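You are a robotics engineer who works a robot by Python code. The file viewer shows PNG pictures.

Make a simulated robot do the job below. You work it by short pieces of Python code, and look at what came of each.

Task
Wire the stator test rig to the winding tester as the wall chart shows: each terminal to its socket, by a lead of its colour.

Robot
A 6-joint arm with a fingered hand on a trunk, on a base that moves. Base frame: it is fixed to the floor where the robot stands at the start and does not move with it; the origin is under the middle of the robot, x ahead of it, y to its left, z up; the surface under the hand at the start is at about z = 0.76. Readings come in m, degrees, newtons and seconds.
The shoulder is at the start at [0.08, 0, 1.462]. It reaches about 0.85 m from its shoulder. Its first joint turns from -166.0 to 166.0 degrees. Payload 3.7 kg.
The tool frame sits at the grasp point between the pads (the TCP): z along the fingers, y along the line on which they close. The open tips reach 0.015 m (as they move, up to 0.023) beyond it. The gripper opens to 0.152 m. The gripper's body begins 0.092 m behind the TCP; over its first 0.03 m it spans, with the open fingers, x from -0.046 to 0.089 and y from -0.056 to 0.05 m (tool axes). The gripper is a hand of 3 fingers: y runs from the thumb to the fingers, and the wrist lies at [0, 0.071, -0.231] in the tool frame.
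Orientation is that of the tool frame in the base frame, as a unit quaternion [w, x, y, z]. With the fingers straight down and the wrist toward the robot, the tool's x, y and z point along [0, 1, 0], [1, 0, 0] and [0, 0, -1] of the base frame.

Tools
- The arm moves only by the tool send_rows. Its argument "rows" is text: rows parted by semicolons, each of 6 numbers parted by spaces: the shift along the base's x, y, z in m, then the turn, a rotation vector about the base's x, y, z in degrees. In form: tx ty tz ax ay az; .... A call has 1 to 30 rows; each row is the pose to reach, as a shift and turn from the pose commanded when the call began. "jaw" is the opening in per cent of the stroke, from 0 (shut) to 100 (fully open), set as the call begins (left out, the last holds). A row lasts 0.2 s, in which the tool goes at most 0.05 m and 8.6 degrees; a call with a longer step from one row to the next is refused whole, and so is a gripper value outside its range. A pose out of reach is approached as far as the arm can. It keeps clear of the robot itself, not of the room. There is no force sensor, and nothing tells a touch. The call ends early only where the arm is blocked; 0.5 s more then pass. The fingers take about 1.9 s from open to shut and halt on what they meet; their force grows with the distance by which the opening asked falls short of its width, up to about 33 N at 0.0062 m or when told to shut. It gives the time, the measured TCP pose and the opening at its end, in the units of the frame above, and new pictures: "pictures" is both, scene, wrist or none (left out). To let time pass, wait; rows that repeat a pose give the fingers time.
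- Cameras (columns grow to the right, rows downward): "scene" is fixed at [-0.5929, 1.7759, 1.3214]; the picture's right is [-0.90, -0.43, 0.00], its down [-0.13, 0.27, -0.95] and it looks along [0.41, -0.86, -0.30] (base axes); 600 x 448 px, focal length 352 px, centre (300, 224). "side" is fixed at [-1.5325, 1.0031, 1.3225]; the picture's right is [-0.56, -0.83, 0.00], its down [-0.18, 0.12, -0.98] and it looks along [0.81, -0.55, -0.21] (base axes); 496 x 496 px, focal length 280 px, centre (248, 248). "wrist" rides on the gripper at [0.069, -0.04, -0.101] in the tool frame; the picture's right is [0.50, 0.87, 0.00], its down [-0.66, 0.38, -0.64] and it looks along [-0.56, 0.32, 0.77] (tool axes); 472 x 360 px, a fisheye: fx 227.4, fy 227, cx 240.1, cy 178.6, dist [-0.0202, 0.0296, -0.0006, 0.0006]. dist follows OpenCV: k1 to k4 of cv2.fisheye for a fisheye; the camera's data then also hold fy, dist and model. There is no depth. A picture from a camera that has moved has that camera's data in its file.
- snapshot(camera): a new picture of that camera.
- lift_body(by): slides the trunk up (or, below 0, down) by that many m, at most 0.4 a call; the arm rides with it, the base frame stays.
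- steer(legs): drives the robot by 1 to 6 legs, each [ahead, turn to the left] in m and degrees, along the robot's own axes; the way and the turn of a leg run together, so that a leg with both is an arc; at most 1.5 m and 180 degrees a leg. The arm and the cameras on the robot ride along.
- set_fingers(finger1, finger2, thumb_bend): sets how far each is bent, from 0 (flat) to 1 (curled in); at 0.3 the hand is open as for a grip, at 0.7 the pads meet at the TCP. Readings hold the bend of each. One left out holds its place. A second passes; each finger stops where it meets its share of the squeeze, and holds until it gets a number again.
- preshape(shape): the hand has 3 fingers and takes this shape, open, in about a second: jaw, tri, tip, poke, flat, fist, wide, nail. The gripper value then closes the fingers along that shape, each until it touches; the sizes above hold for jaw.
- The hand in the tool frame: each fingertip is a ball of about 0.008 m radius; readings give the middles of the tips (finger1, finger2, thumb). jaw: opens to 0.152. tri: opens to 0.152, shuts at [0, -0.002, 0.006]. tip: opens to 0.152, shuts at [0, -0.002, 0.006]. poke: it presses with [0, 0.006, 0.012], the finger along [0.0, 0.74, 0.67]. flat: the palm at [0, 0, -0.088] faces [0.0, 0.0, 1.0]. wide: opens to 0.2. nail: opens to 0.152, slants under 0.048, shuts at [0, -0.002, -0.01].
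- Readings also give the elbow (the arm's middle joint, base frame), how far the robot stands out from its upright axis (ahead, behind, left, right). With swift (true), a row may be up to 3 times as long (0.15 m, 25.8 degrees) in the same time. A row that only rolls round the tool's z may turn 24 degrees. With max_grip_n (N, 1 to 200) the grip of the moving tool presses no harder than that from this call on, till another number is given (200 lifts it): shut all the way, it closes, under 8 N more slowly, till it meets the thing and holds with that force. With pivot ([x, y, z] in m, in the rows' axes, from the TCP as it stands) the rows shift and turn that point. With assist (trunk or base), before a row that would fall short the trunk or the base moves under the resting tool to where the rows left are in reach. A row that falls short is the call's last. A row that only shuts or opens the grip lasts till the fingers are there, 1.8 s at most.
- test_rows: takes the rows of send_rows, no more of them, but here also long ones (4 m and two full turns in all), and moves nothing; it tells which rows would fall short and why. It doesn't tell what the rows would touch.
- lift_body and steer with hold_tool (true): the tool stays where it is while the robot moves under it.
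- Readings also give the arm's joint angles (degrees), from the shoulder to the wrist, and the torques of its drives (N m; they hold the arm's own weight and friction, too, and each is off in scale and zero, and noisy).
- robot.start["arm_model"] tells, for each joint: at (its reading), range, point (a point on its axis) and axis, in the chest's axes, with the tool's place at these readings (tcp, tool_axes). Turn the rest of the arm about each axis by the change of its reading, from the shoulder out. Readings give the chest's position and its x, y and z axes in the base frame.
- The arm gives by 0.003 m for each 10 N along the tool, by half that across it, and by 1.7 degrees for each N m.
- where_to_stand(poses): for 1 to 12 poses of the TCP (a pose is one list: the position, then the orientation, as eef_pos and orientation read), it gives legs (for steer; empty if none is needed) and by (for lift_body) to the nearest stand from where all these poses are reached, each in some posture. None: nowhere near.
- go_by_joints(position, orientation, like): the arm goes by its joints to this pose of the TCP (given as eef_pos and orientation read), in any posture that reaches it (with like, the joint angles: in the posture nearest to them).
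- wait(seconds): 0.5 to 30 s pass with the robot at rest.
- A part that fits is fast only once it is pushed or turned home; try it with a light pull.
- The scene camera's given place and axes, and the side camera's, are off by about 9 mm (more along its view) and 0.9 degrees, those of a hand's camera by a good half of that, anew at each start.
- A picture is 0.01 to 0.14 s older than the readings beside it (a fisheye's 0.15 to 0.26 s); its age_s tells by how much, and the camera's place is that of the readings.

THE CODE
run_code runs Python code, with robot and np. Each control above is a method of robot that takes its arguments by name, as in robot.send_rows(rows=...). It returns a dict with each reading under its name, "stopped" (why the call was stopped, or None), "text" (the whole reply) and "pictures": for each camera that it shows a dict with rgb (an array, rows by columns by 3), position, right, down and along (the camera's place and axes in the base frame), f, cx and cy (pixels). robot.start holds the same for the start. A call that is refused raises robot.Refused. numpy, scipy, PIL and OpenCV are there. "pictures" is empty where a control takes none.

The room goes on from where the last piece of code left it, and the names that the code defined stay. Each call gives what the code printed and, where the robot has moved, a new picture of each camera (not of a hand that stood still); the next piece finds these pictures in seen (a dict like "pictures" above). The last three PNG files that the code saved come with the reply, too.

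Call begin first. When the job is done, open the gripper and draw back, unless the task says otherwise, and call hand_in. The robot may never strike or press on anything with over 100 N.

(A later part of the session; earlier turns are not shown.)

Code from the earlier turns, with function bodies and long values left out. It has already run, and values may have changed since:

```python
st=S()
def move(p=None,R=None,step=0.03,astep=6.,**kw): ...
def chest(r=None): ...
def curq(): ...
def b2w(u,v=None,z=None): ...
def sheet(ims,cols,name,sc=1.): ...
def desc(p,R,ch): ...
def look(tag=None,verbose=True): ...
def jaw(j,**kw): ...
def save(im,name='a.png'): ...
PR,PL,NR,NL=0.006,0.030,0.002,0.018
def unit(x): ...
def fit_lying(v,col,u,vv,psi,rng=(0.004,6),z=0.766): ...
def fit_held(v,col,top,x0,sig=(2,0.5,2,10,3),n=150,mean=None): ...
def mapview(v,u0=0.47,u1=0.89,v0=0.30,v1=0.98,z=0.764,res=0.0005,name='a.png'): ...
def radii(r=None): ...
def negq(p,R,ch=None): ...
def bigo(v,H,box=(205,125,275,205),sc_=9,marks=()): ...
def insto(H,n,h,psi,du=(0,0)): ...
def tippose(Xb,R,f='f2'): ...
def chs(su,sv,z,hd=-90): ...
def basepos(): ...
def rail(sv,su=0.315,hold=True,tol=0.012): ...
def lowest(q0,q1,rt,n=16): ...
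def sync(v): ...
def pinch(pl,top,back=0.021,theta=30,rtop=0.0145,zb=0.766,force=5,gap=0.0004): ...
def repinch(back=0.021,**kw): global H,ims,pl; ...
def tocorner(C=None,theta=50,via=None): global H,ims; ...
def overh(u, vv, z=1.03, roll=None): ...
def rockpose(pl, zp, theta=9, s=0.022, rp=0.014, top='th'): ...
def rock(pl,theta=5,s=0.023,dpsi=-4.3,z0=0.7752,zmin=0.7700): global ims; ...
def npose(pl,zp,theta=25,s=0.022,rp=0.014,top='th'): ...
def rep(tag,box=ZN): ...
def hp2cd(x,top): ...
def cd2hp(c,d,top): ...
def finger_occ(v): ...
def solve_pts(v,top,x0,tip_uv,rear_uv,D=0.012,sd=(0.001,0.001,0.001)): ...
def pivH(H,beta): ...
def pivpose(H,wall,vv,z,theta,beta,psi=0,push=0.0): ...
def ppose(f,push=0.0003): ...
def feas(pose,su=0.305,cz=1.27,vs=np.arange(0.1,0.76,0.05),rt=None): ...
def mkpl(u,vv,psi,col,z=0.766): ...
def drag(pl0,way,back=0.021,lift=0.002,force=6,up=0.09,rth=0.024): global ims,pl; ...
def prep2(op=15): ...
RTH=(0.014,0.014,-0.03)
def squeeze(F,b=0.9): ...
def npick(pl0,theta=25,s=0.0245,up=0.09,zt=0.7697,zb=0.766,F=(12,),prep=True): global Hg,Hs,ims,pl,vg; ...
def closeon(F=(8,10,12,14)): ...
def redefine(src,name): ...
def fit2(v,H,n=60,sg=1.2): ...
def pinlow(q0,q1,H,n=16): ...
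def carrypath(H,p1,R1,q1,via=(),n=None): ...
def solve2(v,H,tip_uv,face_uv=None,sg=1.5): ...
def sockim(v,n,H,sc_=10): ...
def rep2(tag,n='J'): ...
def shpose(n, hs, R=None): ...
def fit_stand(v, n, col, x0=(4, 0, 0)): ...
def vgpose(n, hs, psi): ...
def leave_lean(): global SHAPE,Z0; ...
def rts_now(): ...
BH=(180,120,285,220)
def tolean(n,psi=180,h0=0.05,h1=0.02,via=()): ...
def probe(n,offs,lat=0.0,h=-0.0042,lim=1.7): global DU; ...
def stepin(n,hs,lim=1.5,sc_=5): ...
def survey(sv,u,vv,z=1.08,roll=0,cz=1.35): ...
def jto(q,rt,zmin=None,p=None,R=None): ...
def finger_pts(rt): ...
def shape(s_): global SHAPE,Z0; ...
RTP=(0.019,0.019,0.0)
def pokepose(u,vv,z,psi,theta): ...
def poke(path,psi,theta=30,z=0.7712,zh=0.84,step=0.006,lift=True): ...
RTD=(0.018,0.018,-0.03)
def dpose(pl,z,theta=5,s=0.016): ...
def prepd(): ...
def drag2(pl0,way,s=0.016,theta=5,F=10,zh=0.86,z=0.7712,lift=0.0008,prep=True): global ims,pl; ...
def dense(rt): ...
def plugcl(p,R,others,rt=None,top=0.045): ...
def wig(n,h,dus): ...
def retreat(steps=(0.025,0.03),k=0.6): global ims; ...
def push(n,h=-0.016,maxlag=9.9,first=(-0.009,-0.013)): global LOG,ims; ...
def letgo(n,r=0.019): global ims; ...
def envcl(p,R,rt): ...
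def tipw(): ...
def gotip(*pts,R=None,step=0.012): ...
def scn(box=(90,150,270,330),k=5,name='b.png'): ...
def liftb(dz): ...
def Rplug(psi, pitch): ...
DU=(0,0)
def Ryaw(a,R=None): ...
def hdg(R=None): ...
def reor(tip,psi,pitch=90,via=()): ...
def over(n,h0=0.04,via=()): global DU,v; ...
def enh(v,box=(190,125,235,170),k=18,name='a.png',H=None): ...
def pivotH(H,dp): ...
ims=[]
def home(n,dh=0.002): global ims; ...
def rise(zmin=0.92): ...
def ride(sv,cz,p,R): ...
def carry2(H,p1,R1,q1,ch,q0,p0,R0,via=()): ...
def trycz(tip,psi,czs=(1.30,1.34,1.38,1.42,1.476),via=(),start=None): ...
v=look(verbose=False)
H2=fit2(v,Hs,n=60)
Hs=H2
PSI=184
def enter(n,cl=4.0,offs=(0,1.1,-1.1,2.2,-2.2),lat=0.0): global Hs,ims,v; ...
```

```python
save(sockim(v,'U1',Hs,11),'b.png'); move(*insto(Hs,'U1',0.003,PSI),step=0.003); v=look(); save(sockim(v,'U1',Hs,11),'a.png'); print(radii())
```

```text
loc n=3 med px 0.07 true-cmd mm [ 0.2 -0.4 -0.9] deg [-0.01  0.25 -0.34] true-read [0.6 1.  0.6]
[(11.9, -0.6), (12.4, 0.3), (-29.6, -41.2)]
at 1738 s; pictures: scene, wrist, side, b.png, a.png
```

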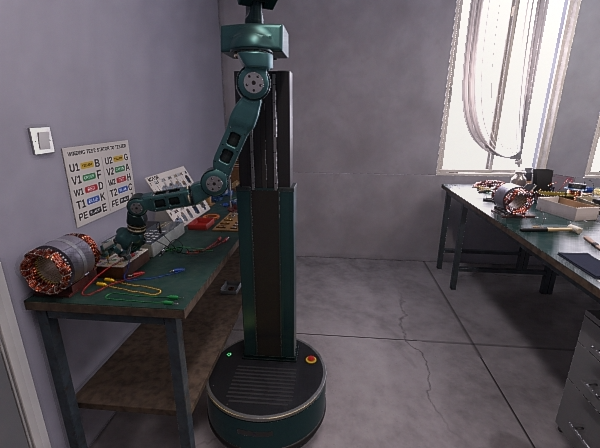

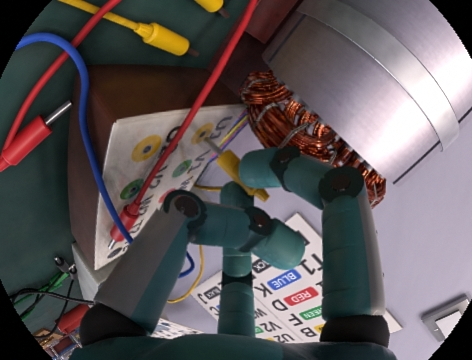

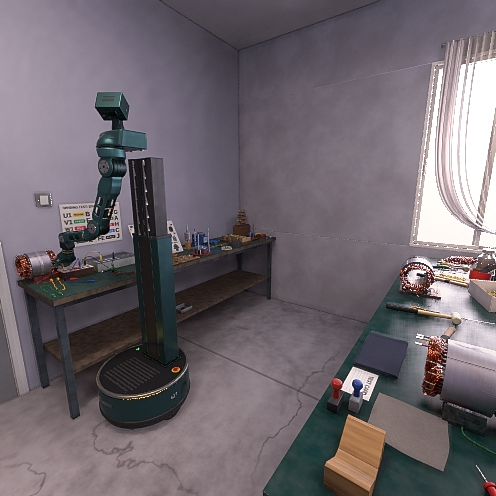

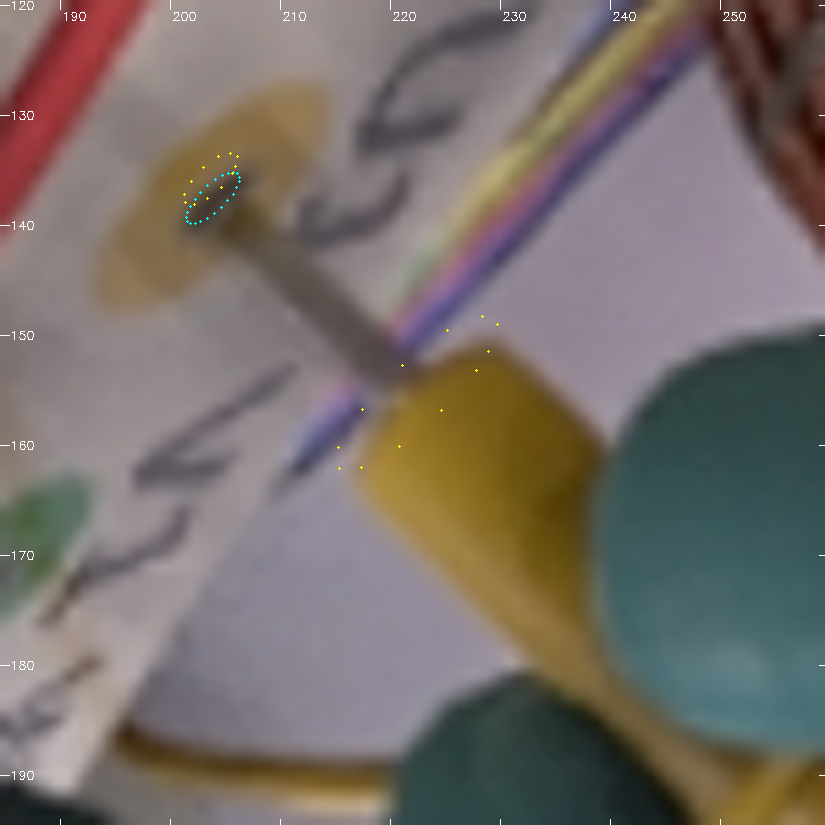

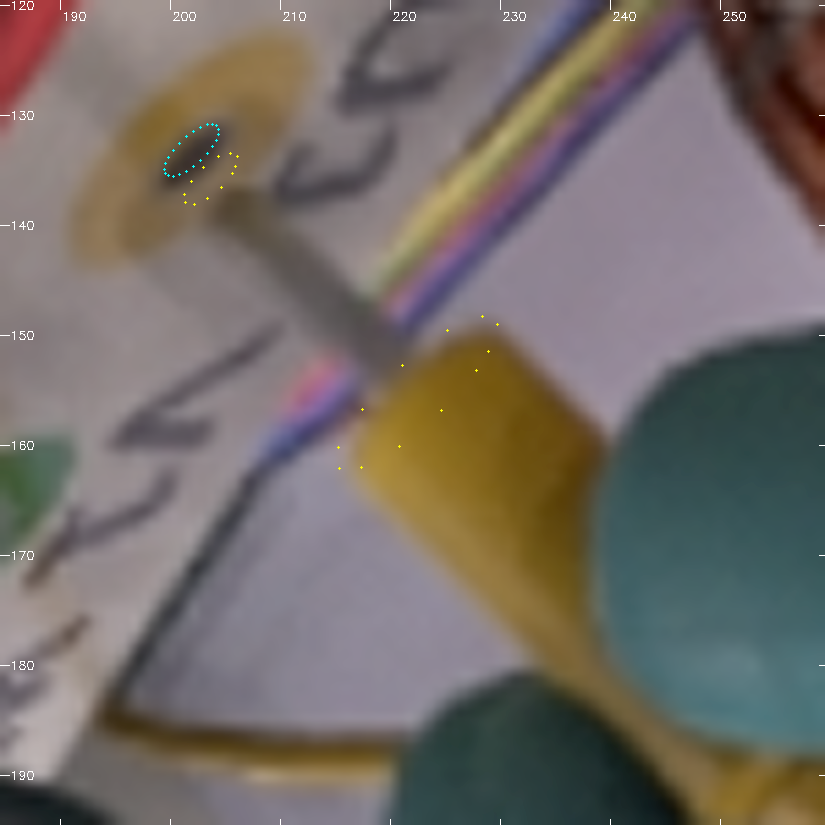

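```python
v=probe('U1',(-4.4,-5.5,-3.3)); print(DU); save(sockim(v,'U1',Hs,11),'a.png')
```

```text
off -4.4 [0.  0.2 0.4] 2 9.68
[-0.00362702  0.00249093]
at 1741 s; pictures: scene, wrist, side, a.png
```

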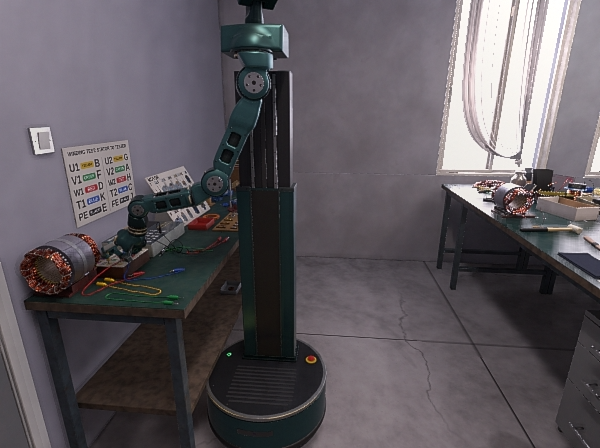

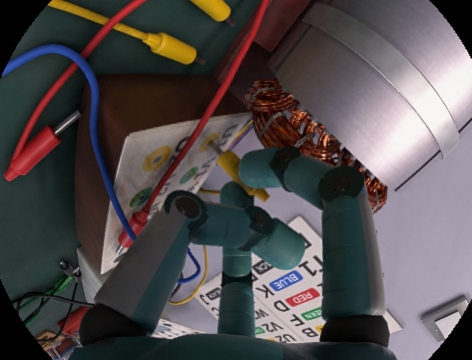

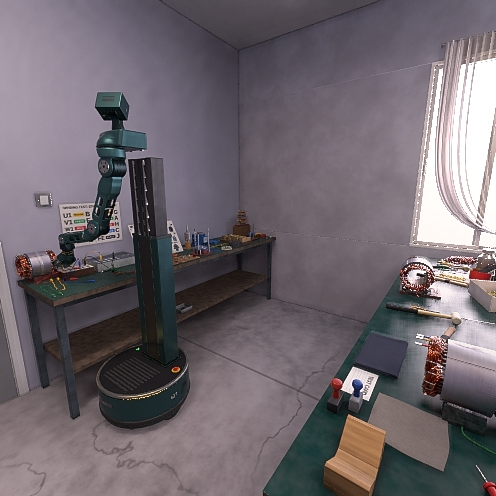

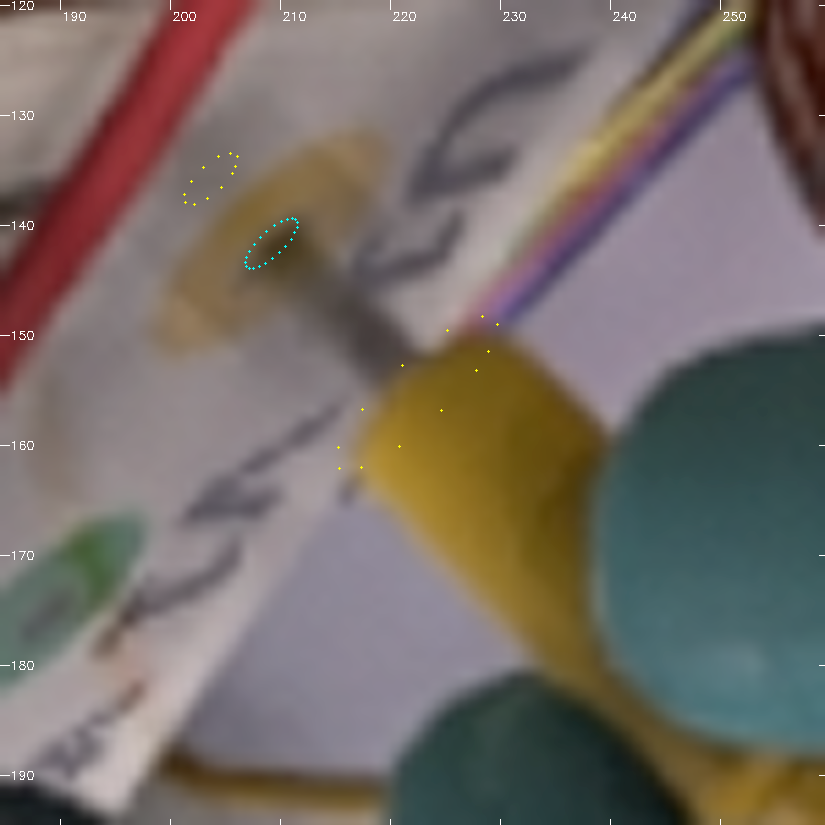

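```python
def absorb(n,h):
    global Hs,DU
    tp=np.array(st.r['fingertips'])[:2].mean(0); Q=Hs['c']+Hs['d']*((tp-Hs['c'])@Hs['d'])
    tip=Hs['tip']-st.R.T@b2w(DU[0],DU[1],0); d=unit(tip-Q); c=tip-d*NL; Hs=dict(Hs,c=c,d=d,tip=tip,x=cd2hp(c,d,'th')); DU=np.zeros(2); print('absorbed',Hs['x'].round(1))
    move(*insto(Hs,n,h,PSI,DU),step=0.002,astep=1.5)
def enter(n,cl=4.0,offs=(0,1.1,-1.1,2.2,-2.2),lat=0.0):
    global ims,Hs,v
    if offs: v=probe(n,offs,lat); print('DU',DU)
    ims=[sockim(v,n,Hs,5)]
    if DU is None: save(sockim(v,n,Hs,11),'a.png'); return False
    if np.linalg.norm(DU)>0.0005: absorb(n,-0.0045)
    stepin(n,(-0.009,-0.012),4.5); box='tester' if len(n)==1 else 'rig'
    for i in range(5):
        if envcl(*insto(Hs,n,-0.020,PSI),RTH).get(box,30)>=cl: break
        Hs=pivotH(Hs,3.5); move(*insto(Hs,n,-0.012,PSI,DU),step=0.002,astep=1.5)
    if i: stepin(n,(-0.012,),9)
    print(Hs['x'].round(1),envcl(*insto(Hs,n,-0.020,PSI),RTH)); sheet(ims,4,'a.png'); return True
def fit2(v,H,n=60,sg=1.2):
    r_=radii(); m=np.array(H['x']); m[1]=0; m[4]=float(np.clip(-1.3+2.3*(r_[0][0]-r_[1][0]),-4,3))
    H2=fit_held(v,H['col'],'th',m,sig=(3,0.15,2,6,sg*0.4),n=n); H2['g0']=m[4]; print('held',H2['x'].round(1),round(H2['score']),r_[:2]); return H2
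enter('U1',cl=6,offs=())
```

```text
absorbed [-9.8  0.4 29.1 49.5 -0.7]
-0.009 [ 1.3 -0.3  2.2] 2 [9.36, -0.16, 3.3] [(11.9, -0.6), (12.4, 0.3), (-29.6, -41.2)]
-0.012 [-0.2  0.3  0.9] 1 [9.85, -0.65, 3.86] [(11.9, -0.6), (12.4, 0.3), (-29.6, -41.2)]
-0.012 [-0.9  0.2  1.2] 2 [10.28, -0.46, 3.85] [(11.9, -0.6), (12.4, 0.3), (-29.6, -41.2)]
[-9.4  0.4 29.7 46.  -0.7] {'rig': 8, 'stator': 11}
at 1747 s; pictures: scene, wrist, side, a.png
```

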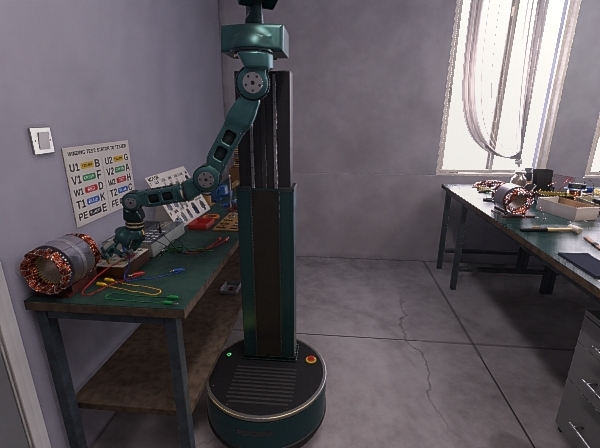

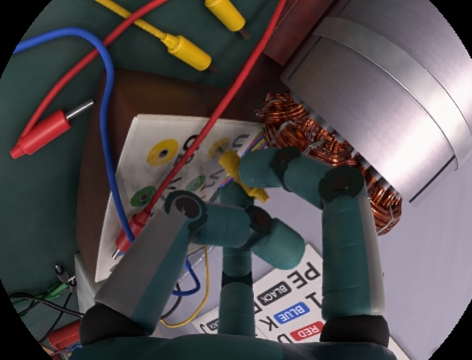

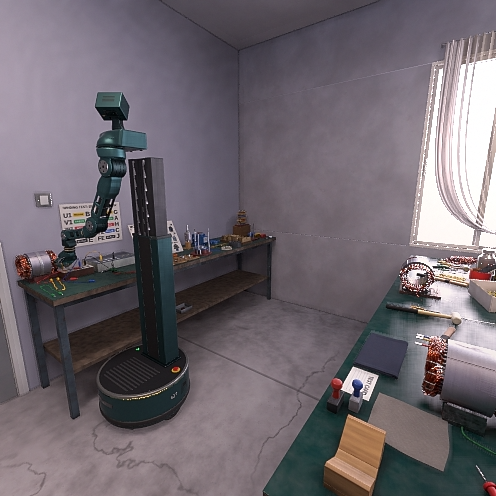

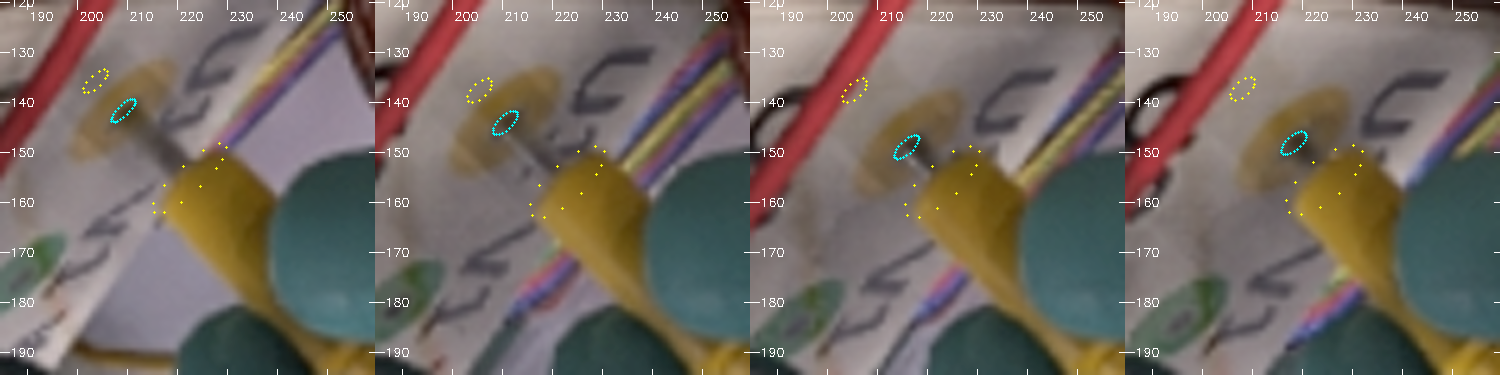

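```python
ck=push('U1',h=-0.016,first=())
if ck: save(home('U1',0.0015),'b.png')
```

```text
-0.016 lag [0.4 0.3 4. ] depth -12.0 nf 1 tq 8.4 [(11.9, -0.6), (12.4, 0.3)]
-0.018 lag [1.1 0.5 5.4] depth -12.6 nf 1 tq 7.4 [(11.4, -1.6), (12.6, -1.3)]
-0.020 lag [-0.7  1.2  6.6] depth -13.4 nf 1 tq 6.8 [(11.4, -1.6), (12.6, -1.3)]
-0.022 lag [0.9 1.6 6.7] depth -15.3 nf 1 tq 5.7 [(11.4, -1.6), (12.6, -1.3)]
-0.024 lag [0.1 1.1 8.4] depth -15.6 nf 1 tq 6.1 [(11.4, -1.6), (12.6, -1.3)]
-0.026 lag [0.3 1.5 6.8] depth -19.2 nf 1 tq 5.3 [(11.4, -1.6), (12.6, -1.3)]
click
home [ -0.028   4.438 -23.062] 0
at 1754 s; pictures: scene, wrist, side, a.png, b.png
```

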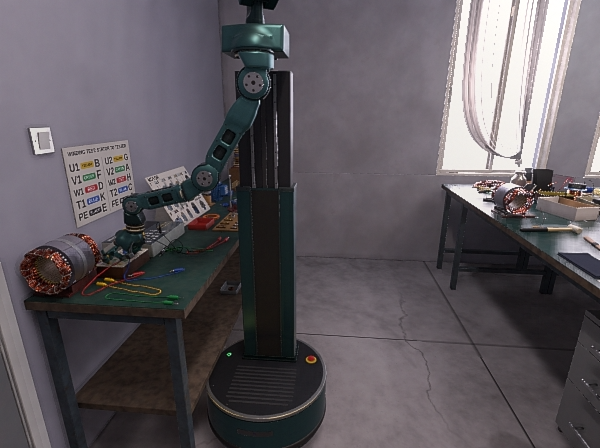

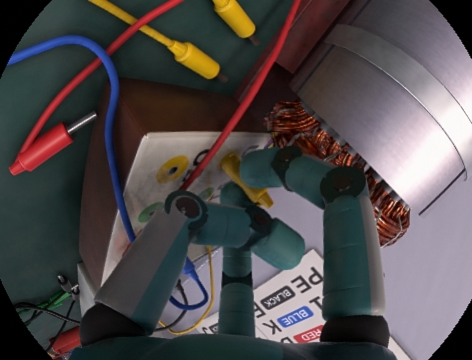

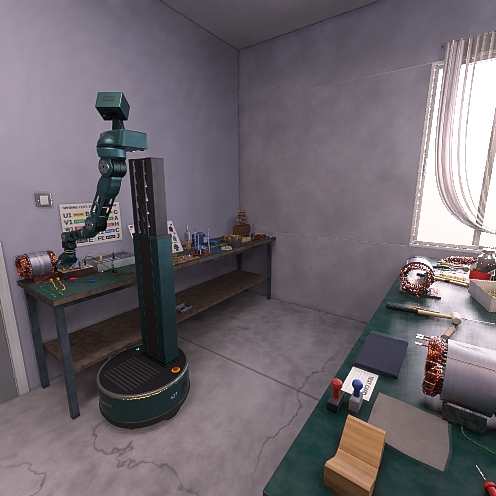

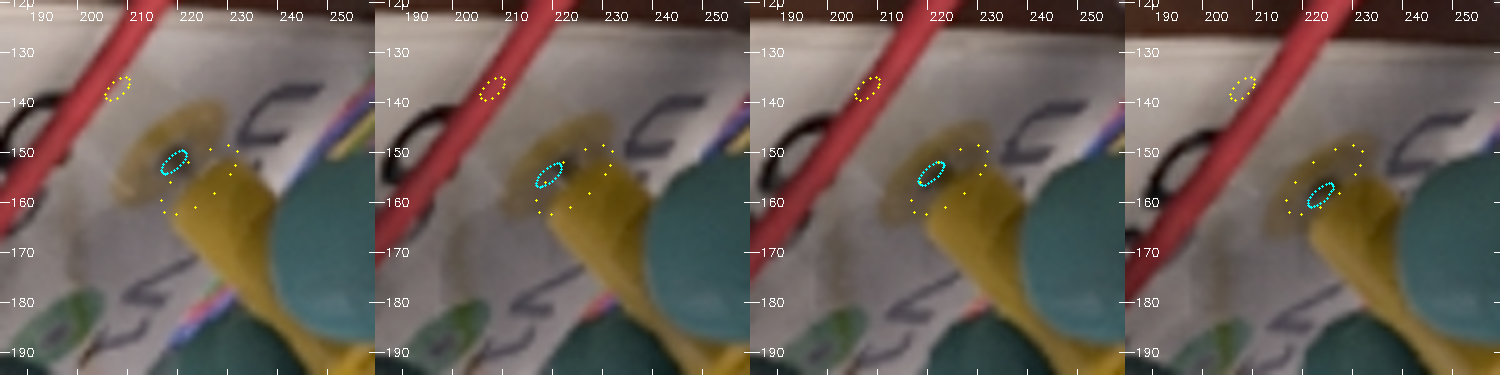

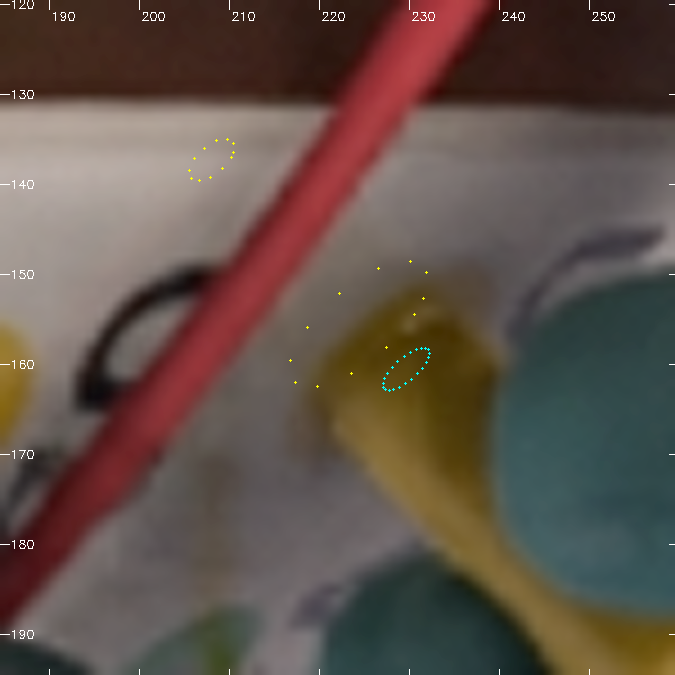

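```python
i1=home('U1',0.0015); LOG[-1]=(LOG[-1][0],LOG[-1][1],-22.5); letgo('U1',r=0.018); save(i1,'a.png')
```

```text
home [ -0.029   5.838 -23.162] 0
at 1761 s; pictures: scene, wrist, side, b.png, a.png
```

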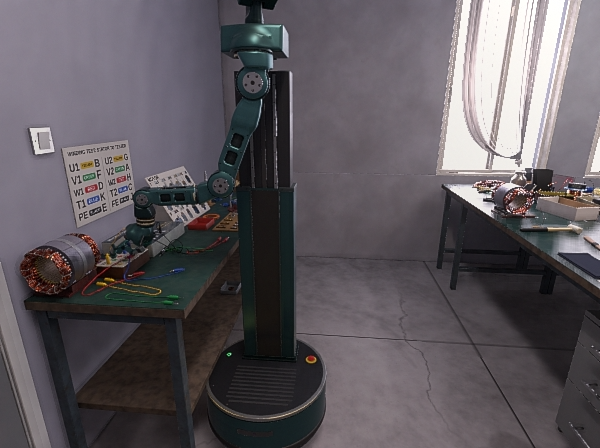

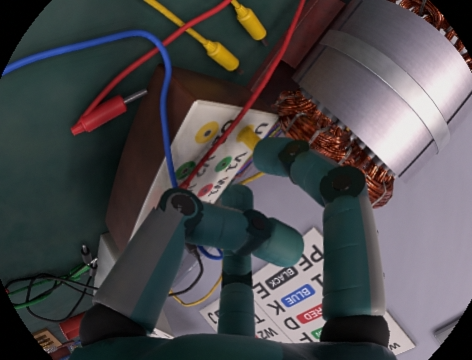

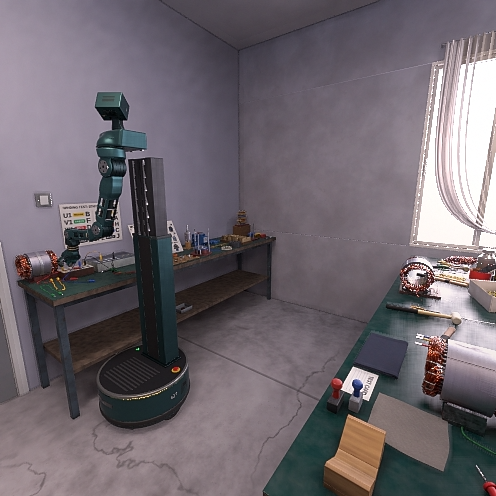

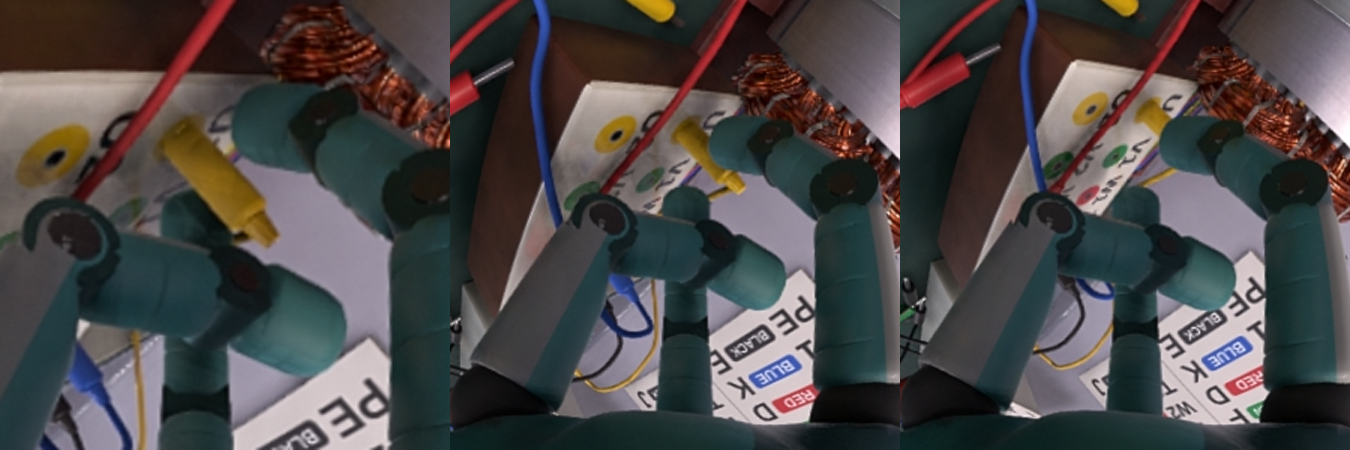

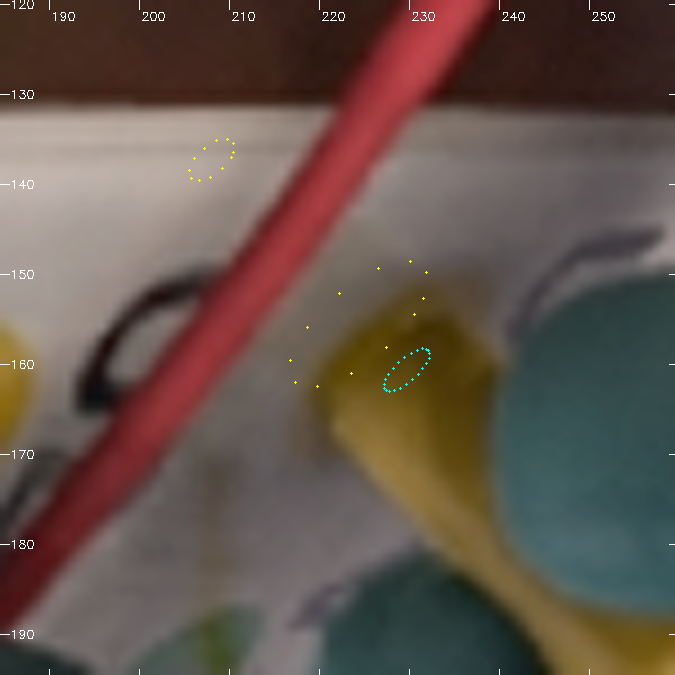

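```python
move(st.p+b2w(-0.03,0,0.03),step=0.01); rise(0.93); vo=survey(0.68,0.72,0.72,1.12,0,1.42) if False else None
move(st.p+b2w(-0.02,0,0.02),step=0.01); shape('jaw'); jaw(100); vo=survey(0.68,0.73,0.70,1.12,0,1.40); mapview(vo,u0=0.49,u1=0.97,v0=0.45,v1=0.98,res=0.0005)
```

```text
loc n=21 med px 0.04 true-cmd mm [ 0.2  0.2 -0.2] deg [ 0.05 -0.04  0.05] true-read [-0.3  1.6 -0.3]
at 1779 s; pictures: scene, wrist, side, a.png
```

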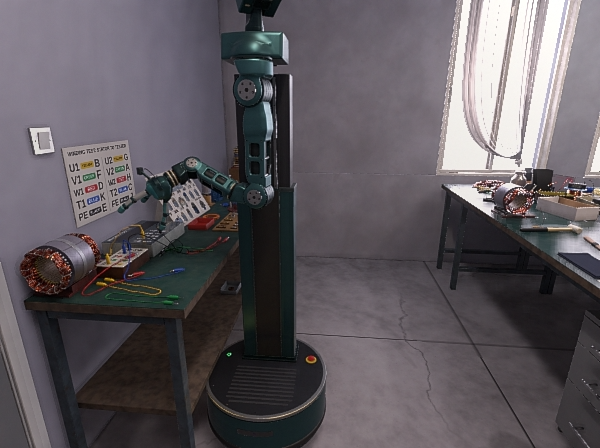

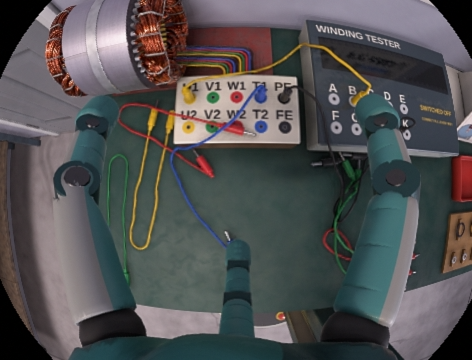

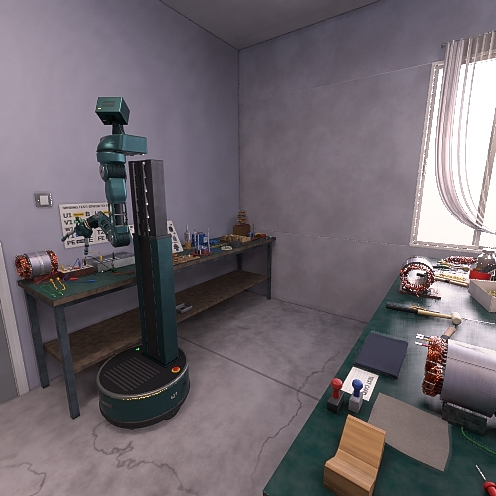

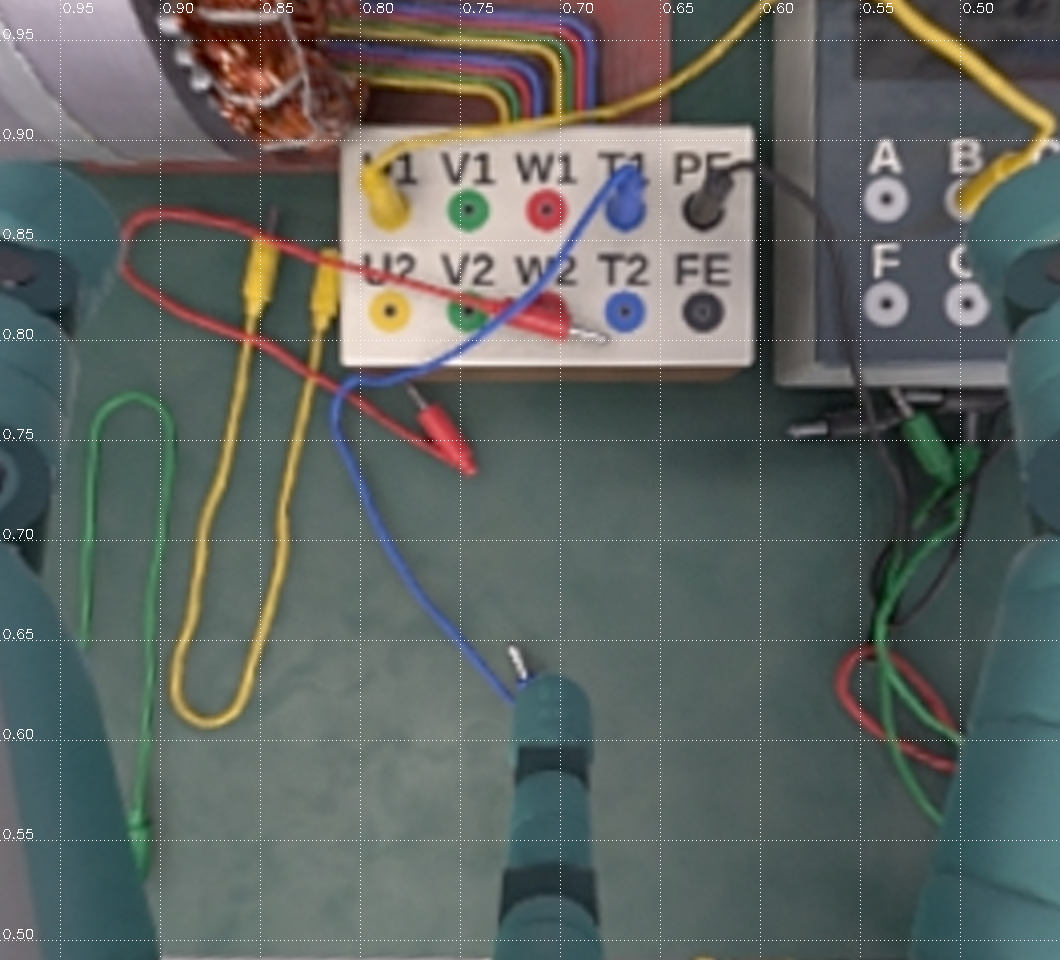

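```python
print(RTP,RTD)
print(' '*8+''.join('%4d'%(100*x) for x in np.arange(0.1,0.76,0.05)))
for psi in (-60,-30,0,30,60,120,150,180): print('%4d    '%psi+feas(pokepose(0.64,0.72,0.7712,psi,30),cz=1.35))
print('pick'); 
for psi in (-40,-55,-70): print('%4d    '%psi+feas(npose(mkpl(0.615,0.665,psi,'blue'),0.772,30,0.0215),cz=1.35))
for psi in (180,195,210): print('K%4d   '%psi+feas(insto(Hs,'K',0,psi),cz=1.37))
```

```text
(0.019, 0.019, 0.0) (0.018, 0.018, -0.03)
          10  15  20  25  30  35  40  45  50  55  60  65  70  75
 -60       .   .   .   .   .   .   .   .   . -65 -72 -76 -80 -84
 -30       .   .   .   .   .   .   . -73 -79 -83 -86 -89 -92 -96
   0       .   .   .   .   . -81 -88 -92 -95 -98-102-111-143 132
  30       .   .   . -84 -98-108-117-129-154 153 116 102  95  91
  60       .   .   .   . 123 118 112 105  99  94  90  86  83  80
 120       .   .   .   .   .   .   .   .  61  59   .   .   .   .
 150       .   .   .   .   .   .   .   .   .   .   .   .   .   .
 180       .   .   .   .   .   .   .   .   .   .   .   .   .   .
pick
 -40       .   .   .   .   .   . -62 -71 -76 -79 -82 -84 -87 -91
 -55       .   .   .   .   .   .   . -58 -67 -72 -76 -79 -82 -86
 -70       .   .   .   .   .   .   .   .   .   . -69 -73 -77 -81
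K 180     40  35  29  23  17  10   2  -4 -12 -19 -25 -31 -37 -42
K 195     21  16  10   4  -2  -9 -16 -24 -31 -37 -44 -49 -55   .
K 210      2  -2  -8 -14 -21 -28 -35 -42 -49 -55 -61 -67   .   .
at 1779 s; pictures: none, as the robot has not moved
```

```python
shape('poke'); ride(0.63,1.35,*pokepose(0.66,0.742,0.90,-30,20))
poke([(0.66,0.7405),(0.642,0.733),(0.628,0.722),(0.630,0.710),(0.630,0.694),(0.624,0.677),(0.619,0.668)],-30,20); v=look(verbose=False); mapview(v,u0=0.54,u1=0.76,v0=0.60,v1=0.82,res=0.0004)
```

```text
base {'u': 0.312, 'v': 0.55, 'hd': 90.3, 'su': 0.315, 'sv': 0.63, 'z': 1.349}
{'arm': (0.156, 'table'), 'fing': (0.002, 'table'), 'body': (0.083, 'table')}
lag [ 1.6 -0.5  1.9]
at 1808 s; pictures: scene, wrist, side, a.png
```

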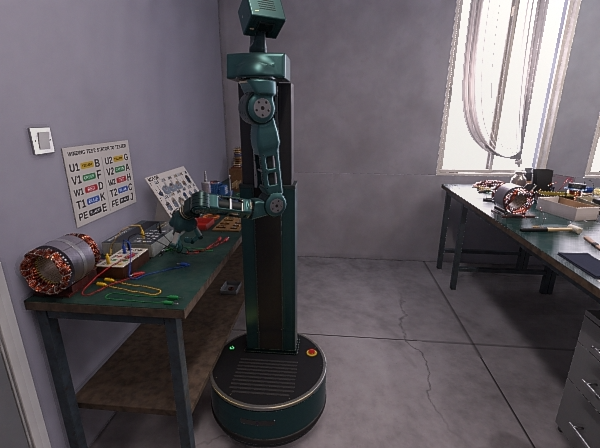

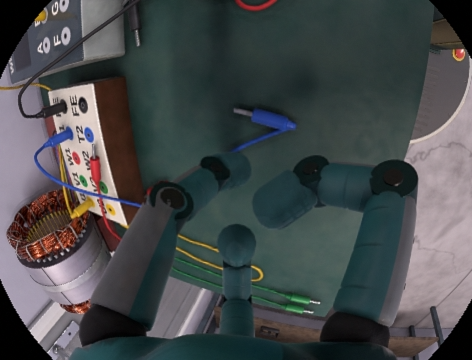

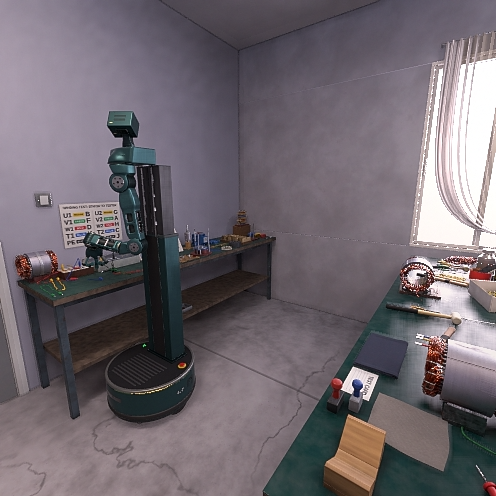

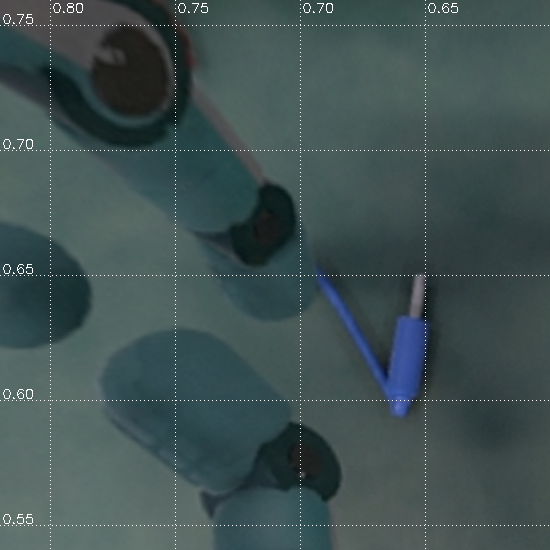

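```python
pl=fit_lying(v,'blue',0.633,0.655,-9,rng=(0.005,8)); print(pl['b'],pl['psi'],pl['score'])
prepd(); ride(0.63,1.35,*dpose(pl,0.86,5,0.011)) if abs(negq(*dpose(pl,0.86,5,0.011))[6]-curq()[6])>70 else None
print([desc(*dpose(mkpl(*w_,'blue'),0.772,5,0.011),chest()) for w_ in [(0.633,0.655,-9),(0.63,0.635,-45),(0.635,0.615,-68)]])
drag2(pl,[(0.630,0.640,-35),(0.625,0.620,-70),(0.632,0.622,-68)],s=0.011,prep=False); v=look(verbose=False); mapview(v,u0=0.54,u1=0.76,v0=0.55,v1=0.78,res=0.0004)
```

```text
[0.63195463 0.65382532 0.766     ] -9.151388737763519 51.68403625488281
['-16,-54,-156 e108 | 163,54,23 e108', '-39,-75,-116 e103', '-44,-89,-100 e97']
{'margin': np.float64(10.4), 'jump': np.float64(7.4), 'q': array([ 74.,  -1.,   0.,  98., -45., -91., -99.]), 'cl': {'arm': (0.189, 'table'), 'fing': (0.003, 'table'), 'body': (0.092, 'table')}}
plug [0.6317 0.6532 0.766 ] -7.0 28 0
[(11.9, 7.9), (13.8, 8.1)]
[(8.9, 5.4), (14.3, 9.0)]
at 1830 s; pictures: scene, wrist, side, b.png, a.png
```

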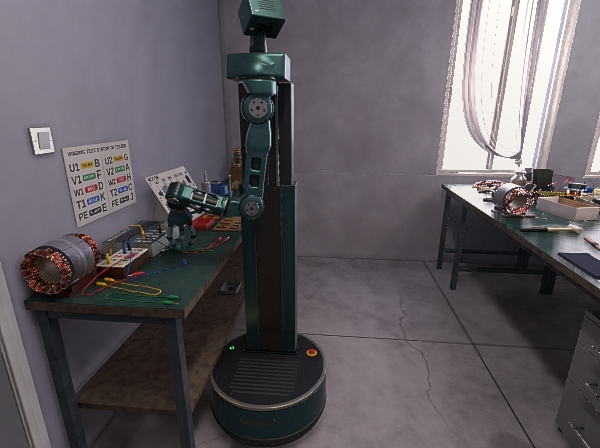

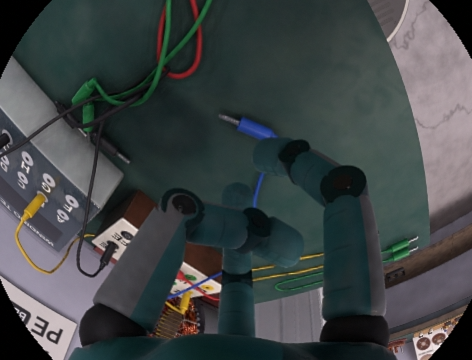

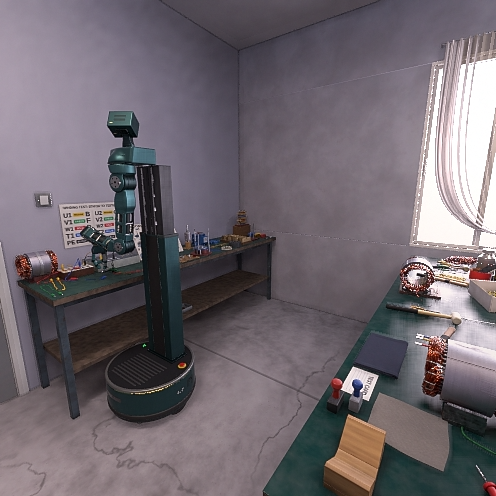

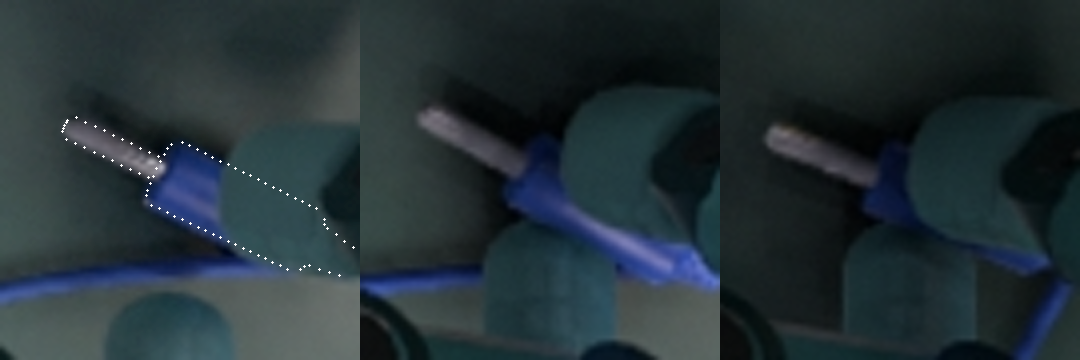

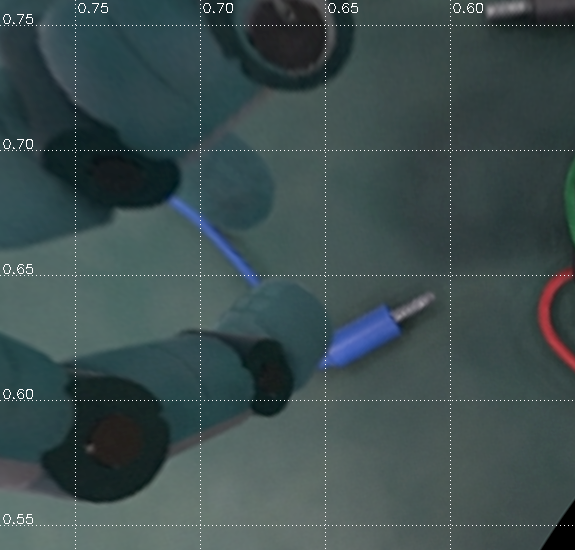

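```python
pl=fit_lying(v,'blue',0.633,0.623,-62,rng=(0.005,8)); print(pl['b'],pl['psi'],pl['score'])
move(st.p+[0,0,0.02],step=0.012); prep2(); npick(pl,25,s=0.0215,up=0.07); print(Hs['x'])
```

```text
[0.63239557 0.62142713 0.766     ] -60.09813363643134 51.5441780090332
{'margin': np.float64(19.4), 'jump': np.float64(3.6), 'q': array([ 59.,  -3.,   0.,  88., -65., -89., -84.]), 'cl': {'arm': (0.132, 'table'), 'fing': (0.002, 'table'), 'body': (0.069, 'table')}}
plug [0.6316 0.6218 0.766 ] -64.1 32 nf 4
offset [0.8 0.7 0.9] plug [0.6325 0.6226 0.766 ] -64.3 30
lag 1.9 torque -0.3
 close 8 [(17.2, -9.8), (18.6, -10.1)]
 close 10 [(14.2, -9.2), (15.1, -8.7)]
 close 12 [(13.8, -6.8), (13.3, -6.5)]
on table [-4.2  1.2 22.8 65.  -0.1] 32
[(12.1, -1.1), (11.3, -0.5), (-29.9, -40.3)]
held [-13.5   0.   27.5  61.6   0.4] 26 [(12.1, -1.1), (11.3, -0.5)]
[-1.34935427e+01  1.35589605e-02  2.75058047e+01  6.15549046e+01
  4.38682007e-01]
at 1862 s; pictures: scene, wrist, side, b.png, a.png
```

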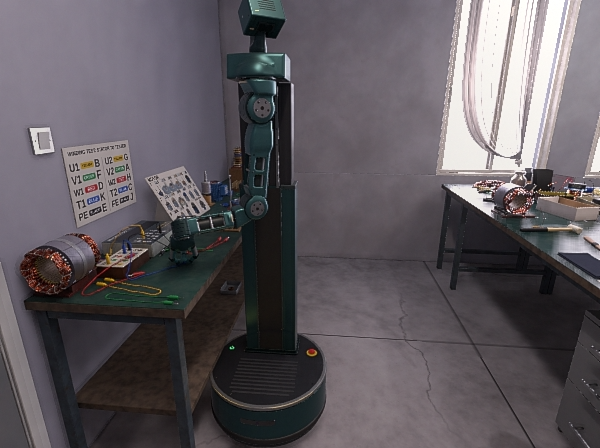

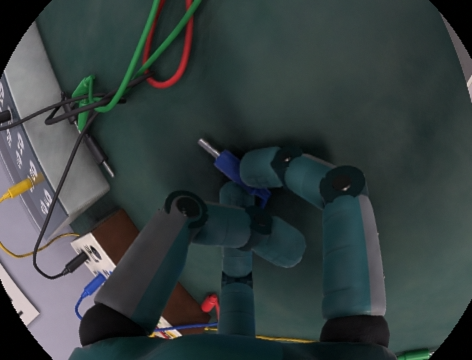

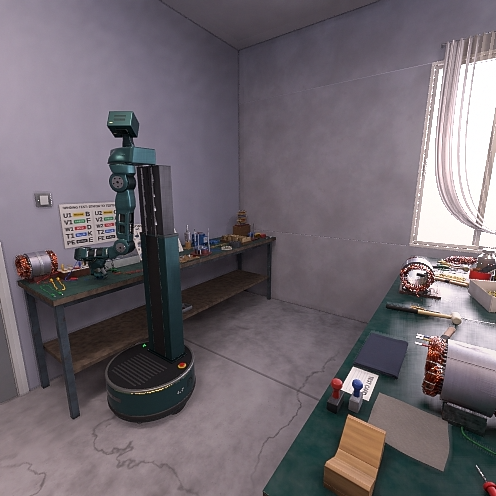

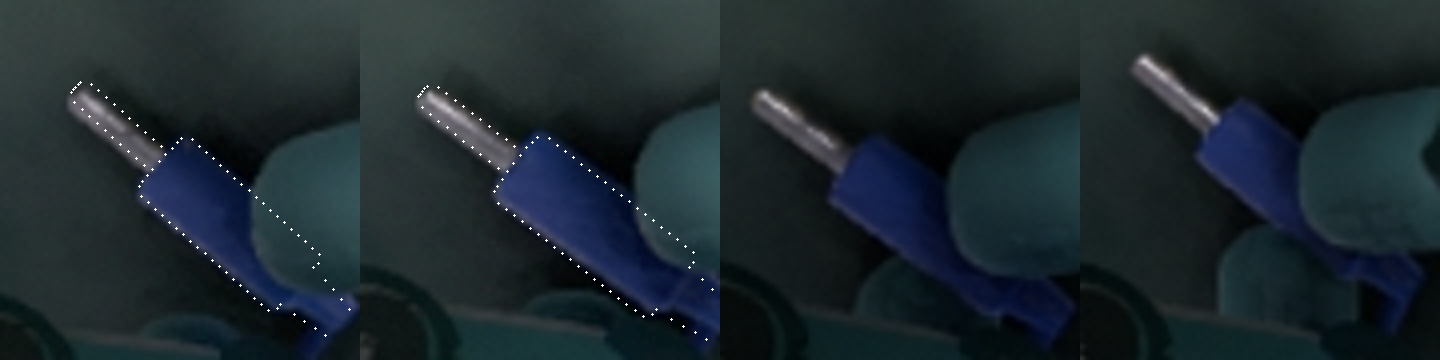

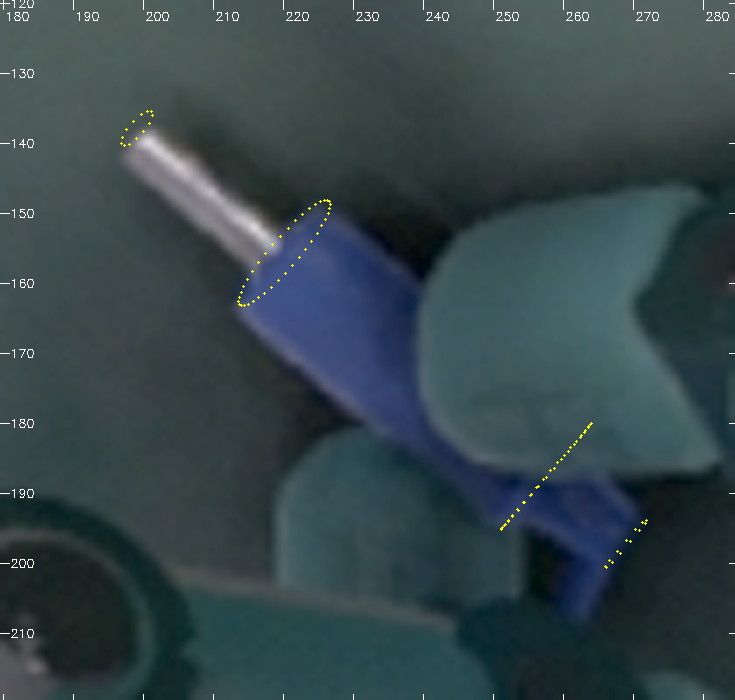

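```python
move(st.p+[0,0,0.04],step=0.008); liftb(1.478-chest()[0][2]); R1_=Ryaw(15); print(hdg(R1_))
for tip in ((0.72,0.64,1.02),(0.85,0.60,1.15),(0.95,0.53,1.22),(0.95,0.47,1.05)): print(tip,desc(b2w(*tip)-R1_@Hs['tip'],R1_,chest()))
gotip((0.72,0.64,1.03),(0.85,0.60,1.16),R=R1_,step=0.011); scn((90,140,220,300),5,'a.png'); gotip((0.945,0.53,1.22),step=0.009); scn((90,140,220,300),5,'b.png')
```

```text
chest 1.478 [0.643 0.601 0.935] [(12.1, -1.1), (11.3, -0.5)]
(np.float64(-49.61761256793838), np.float64(3.5702894599831816))
(0.72, 0.64, 1.02) -62,-90,-114 e107
(0.85, 0.6, 1.15) -55,-88,-135 e99
(0.95, 0.53, 1.22) -48,-80,-138 e78
(0.95, 0.47, 1.05) -52,-57,-119 e59
[0.85 0.6  1.16] [  74.   31.    0.  101.  -55.  -90. -137.] [(12.1, -1.1), (11.3, -0.5)]
[0.945 0.53  1.22 ] [  85.   48.    0.   80.  -48.  -81. -139.] [(12.1, -1.1), (11.3, -0.5)]
at 1876 s; pictures: scene, wrist, side, a.png, b.png
```

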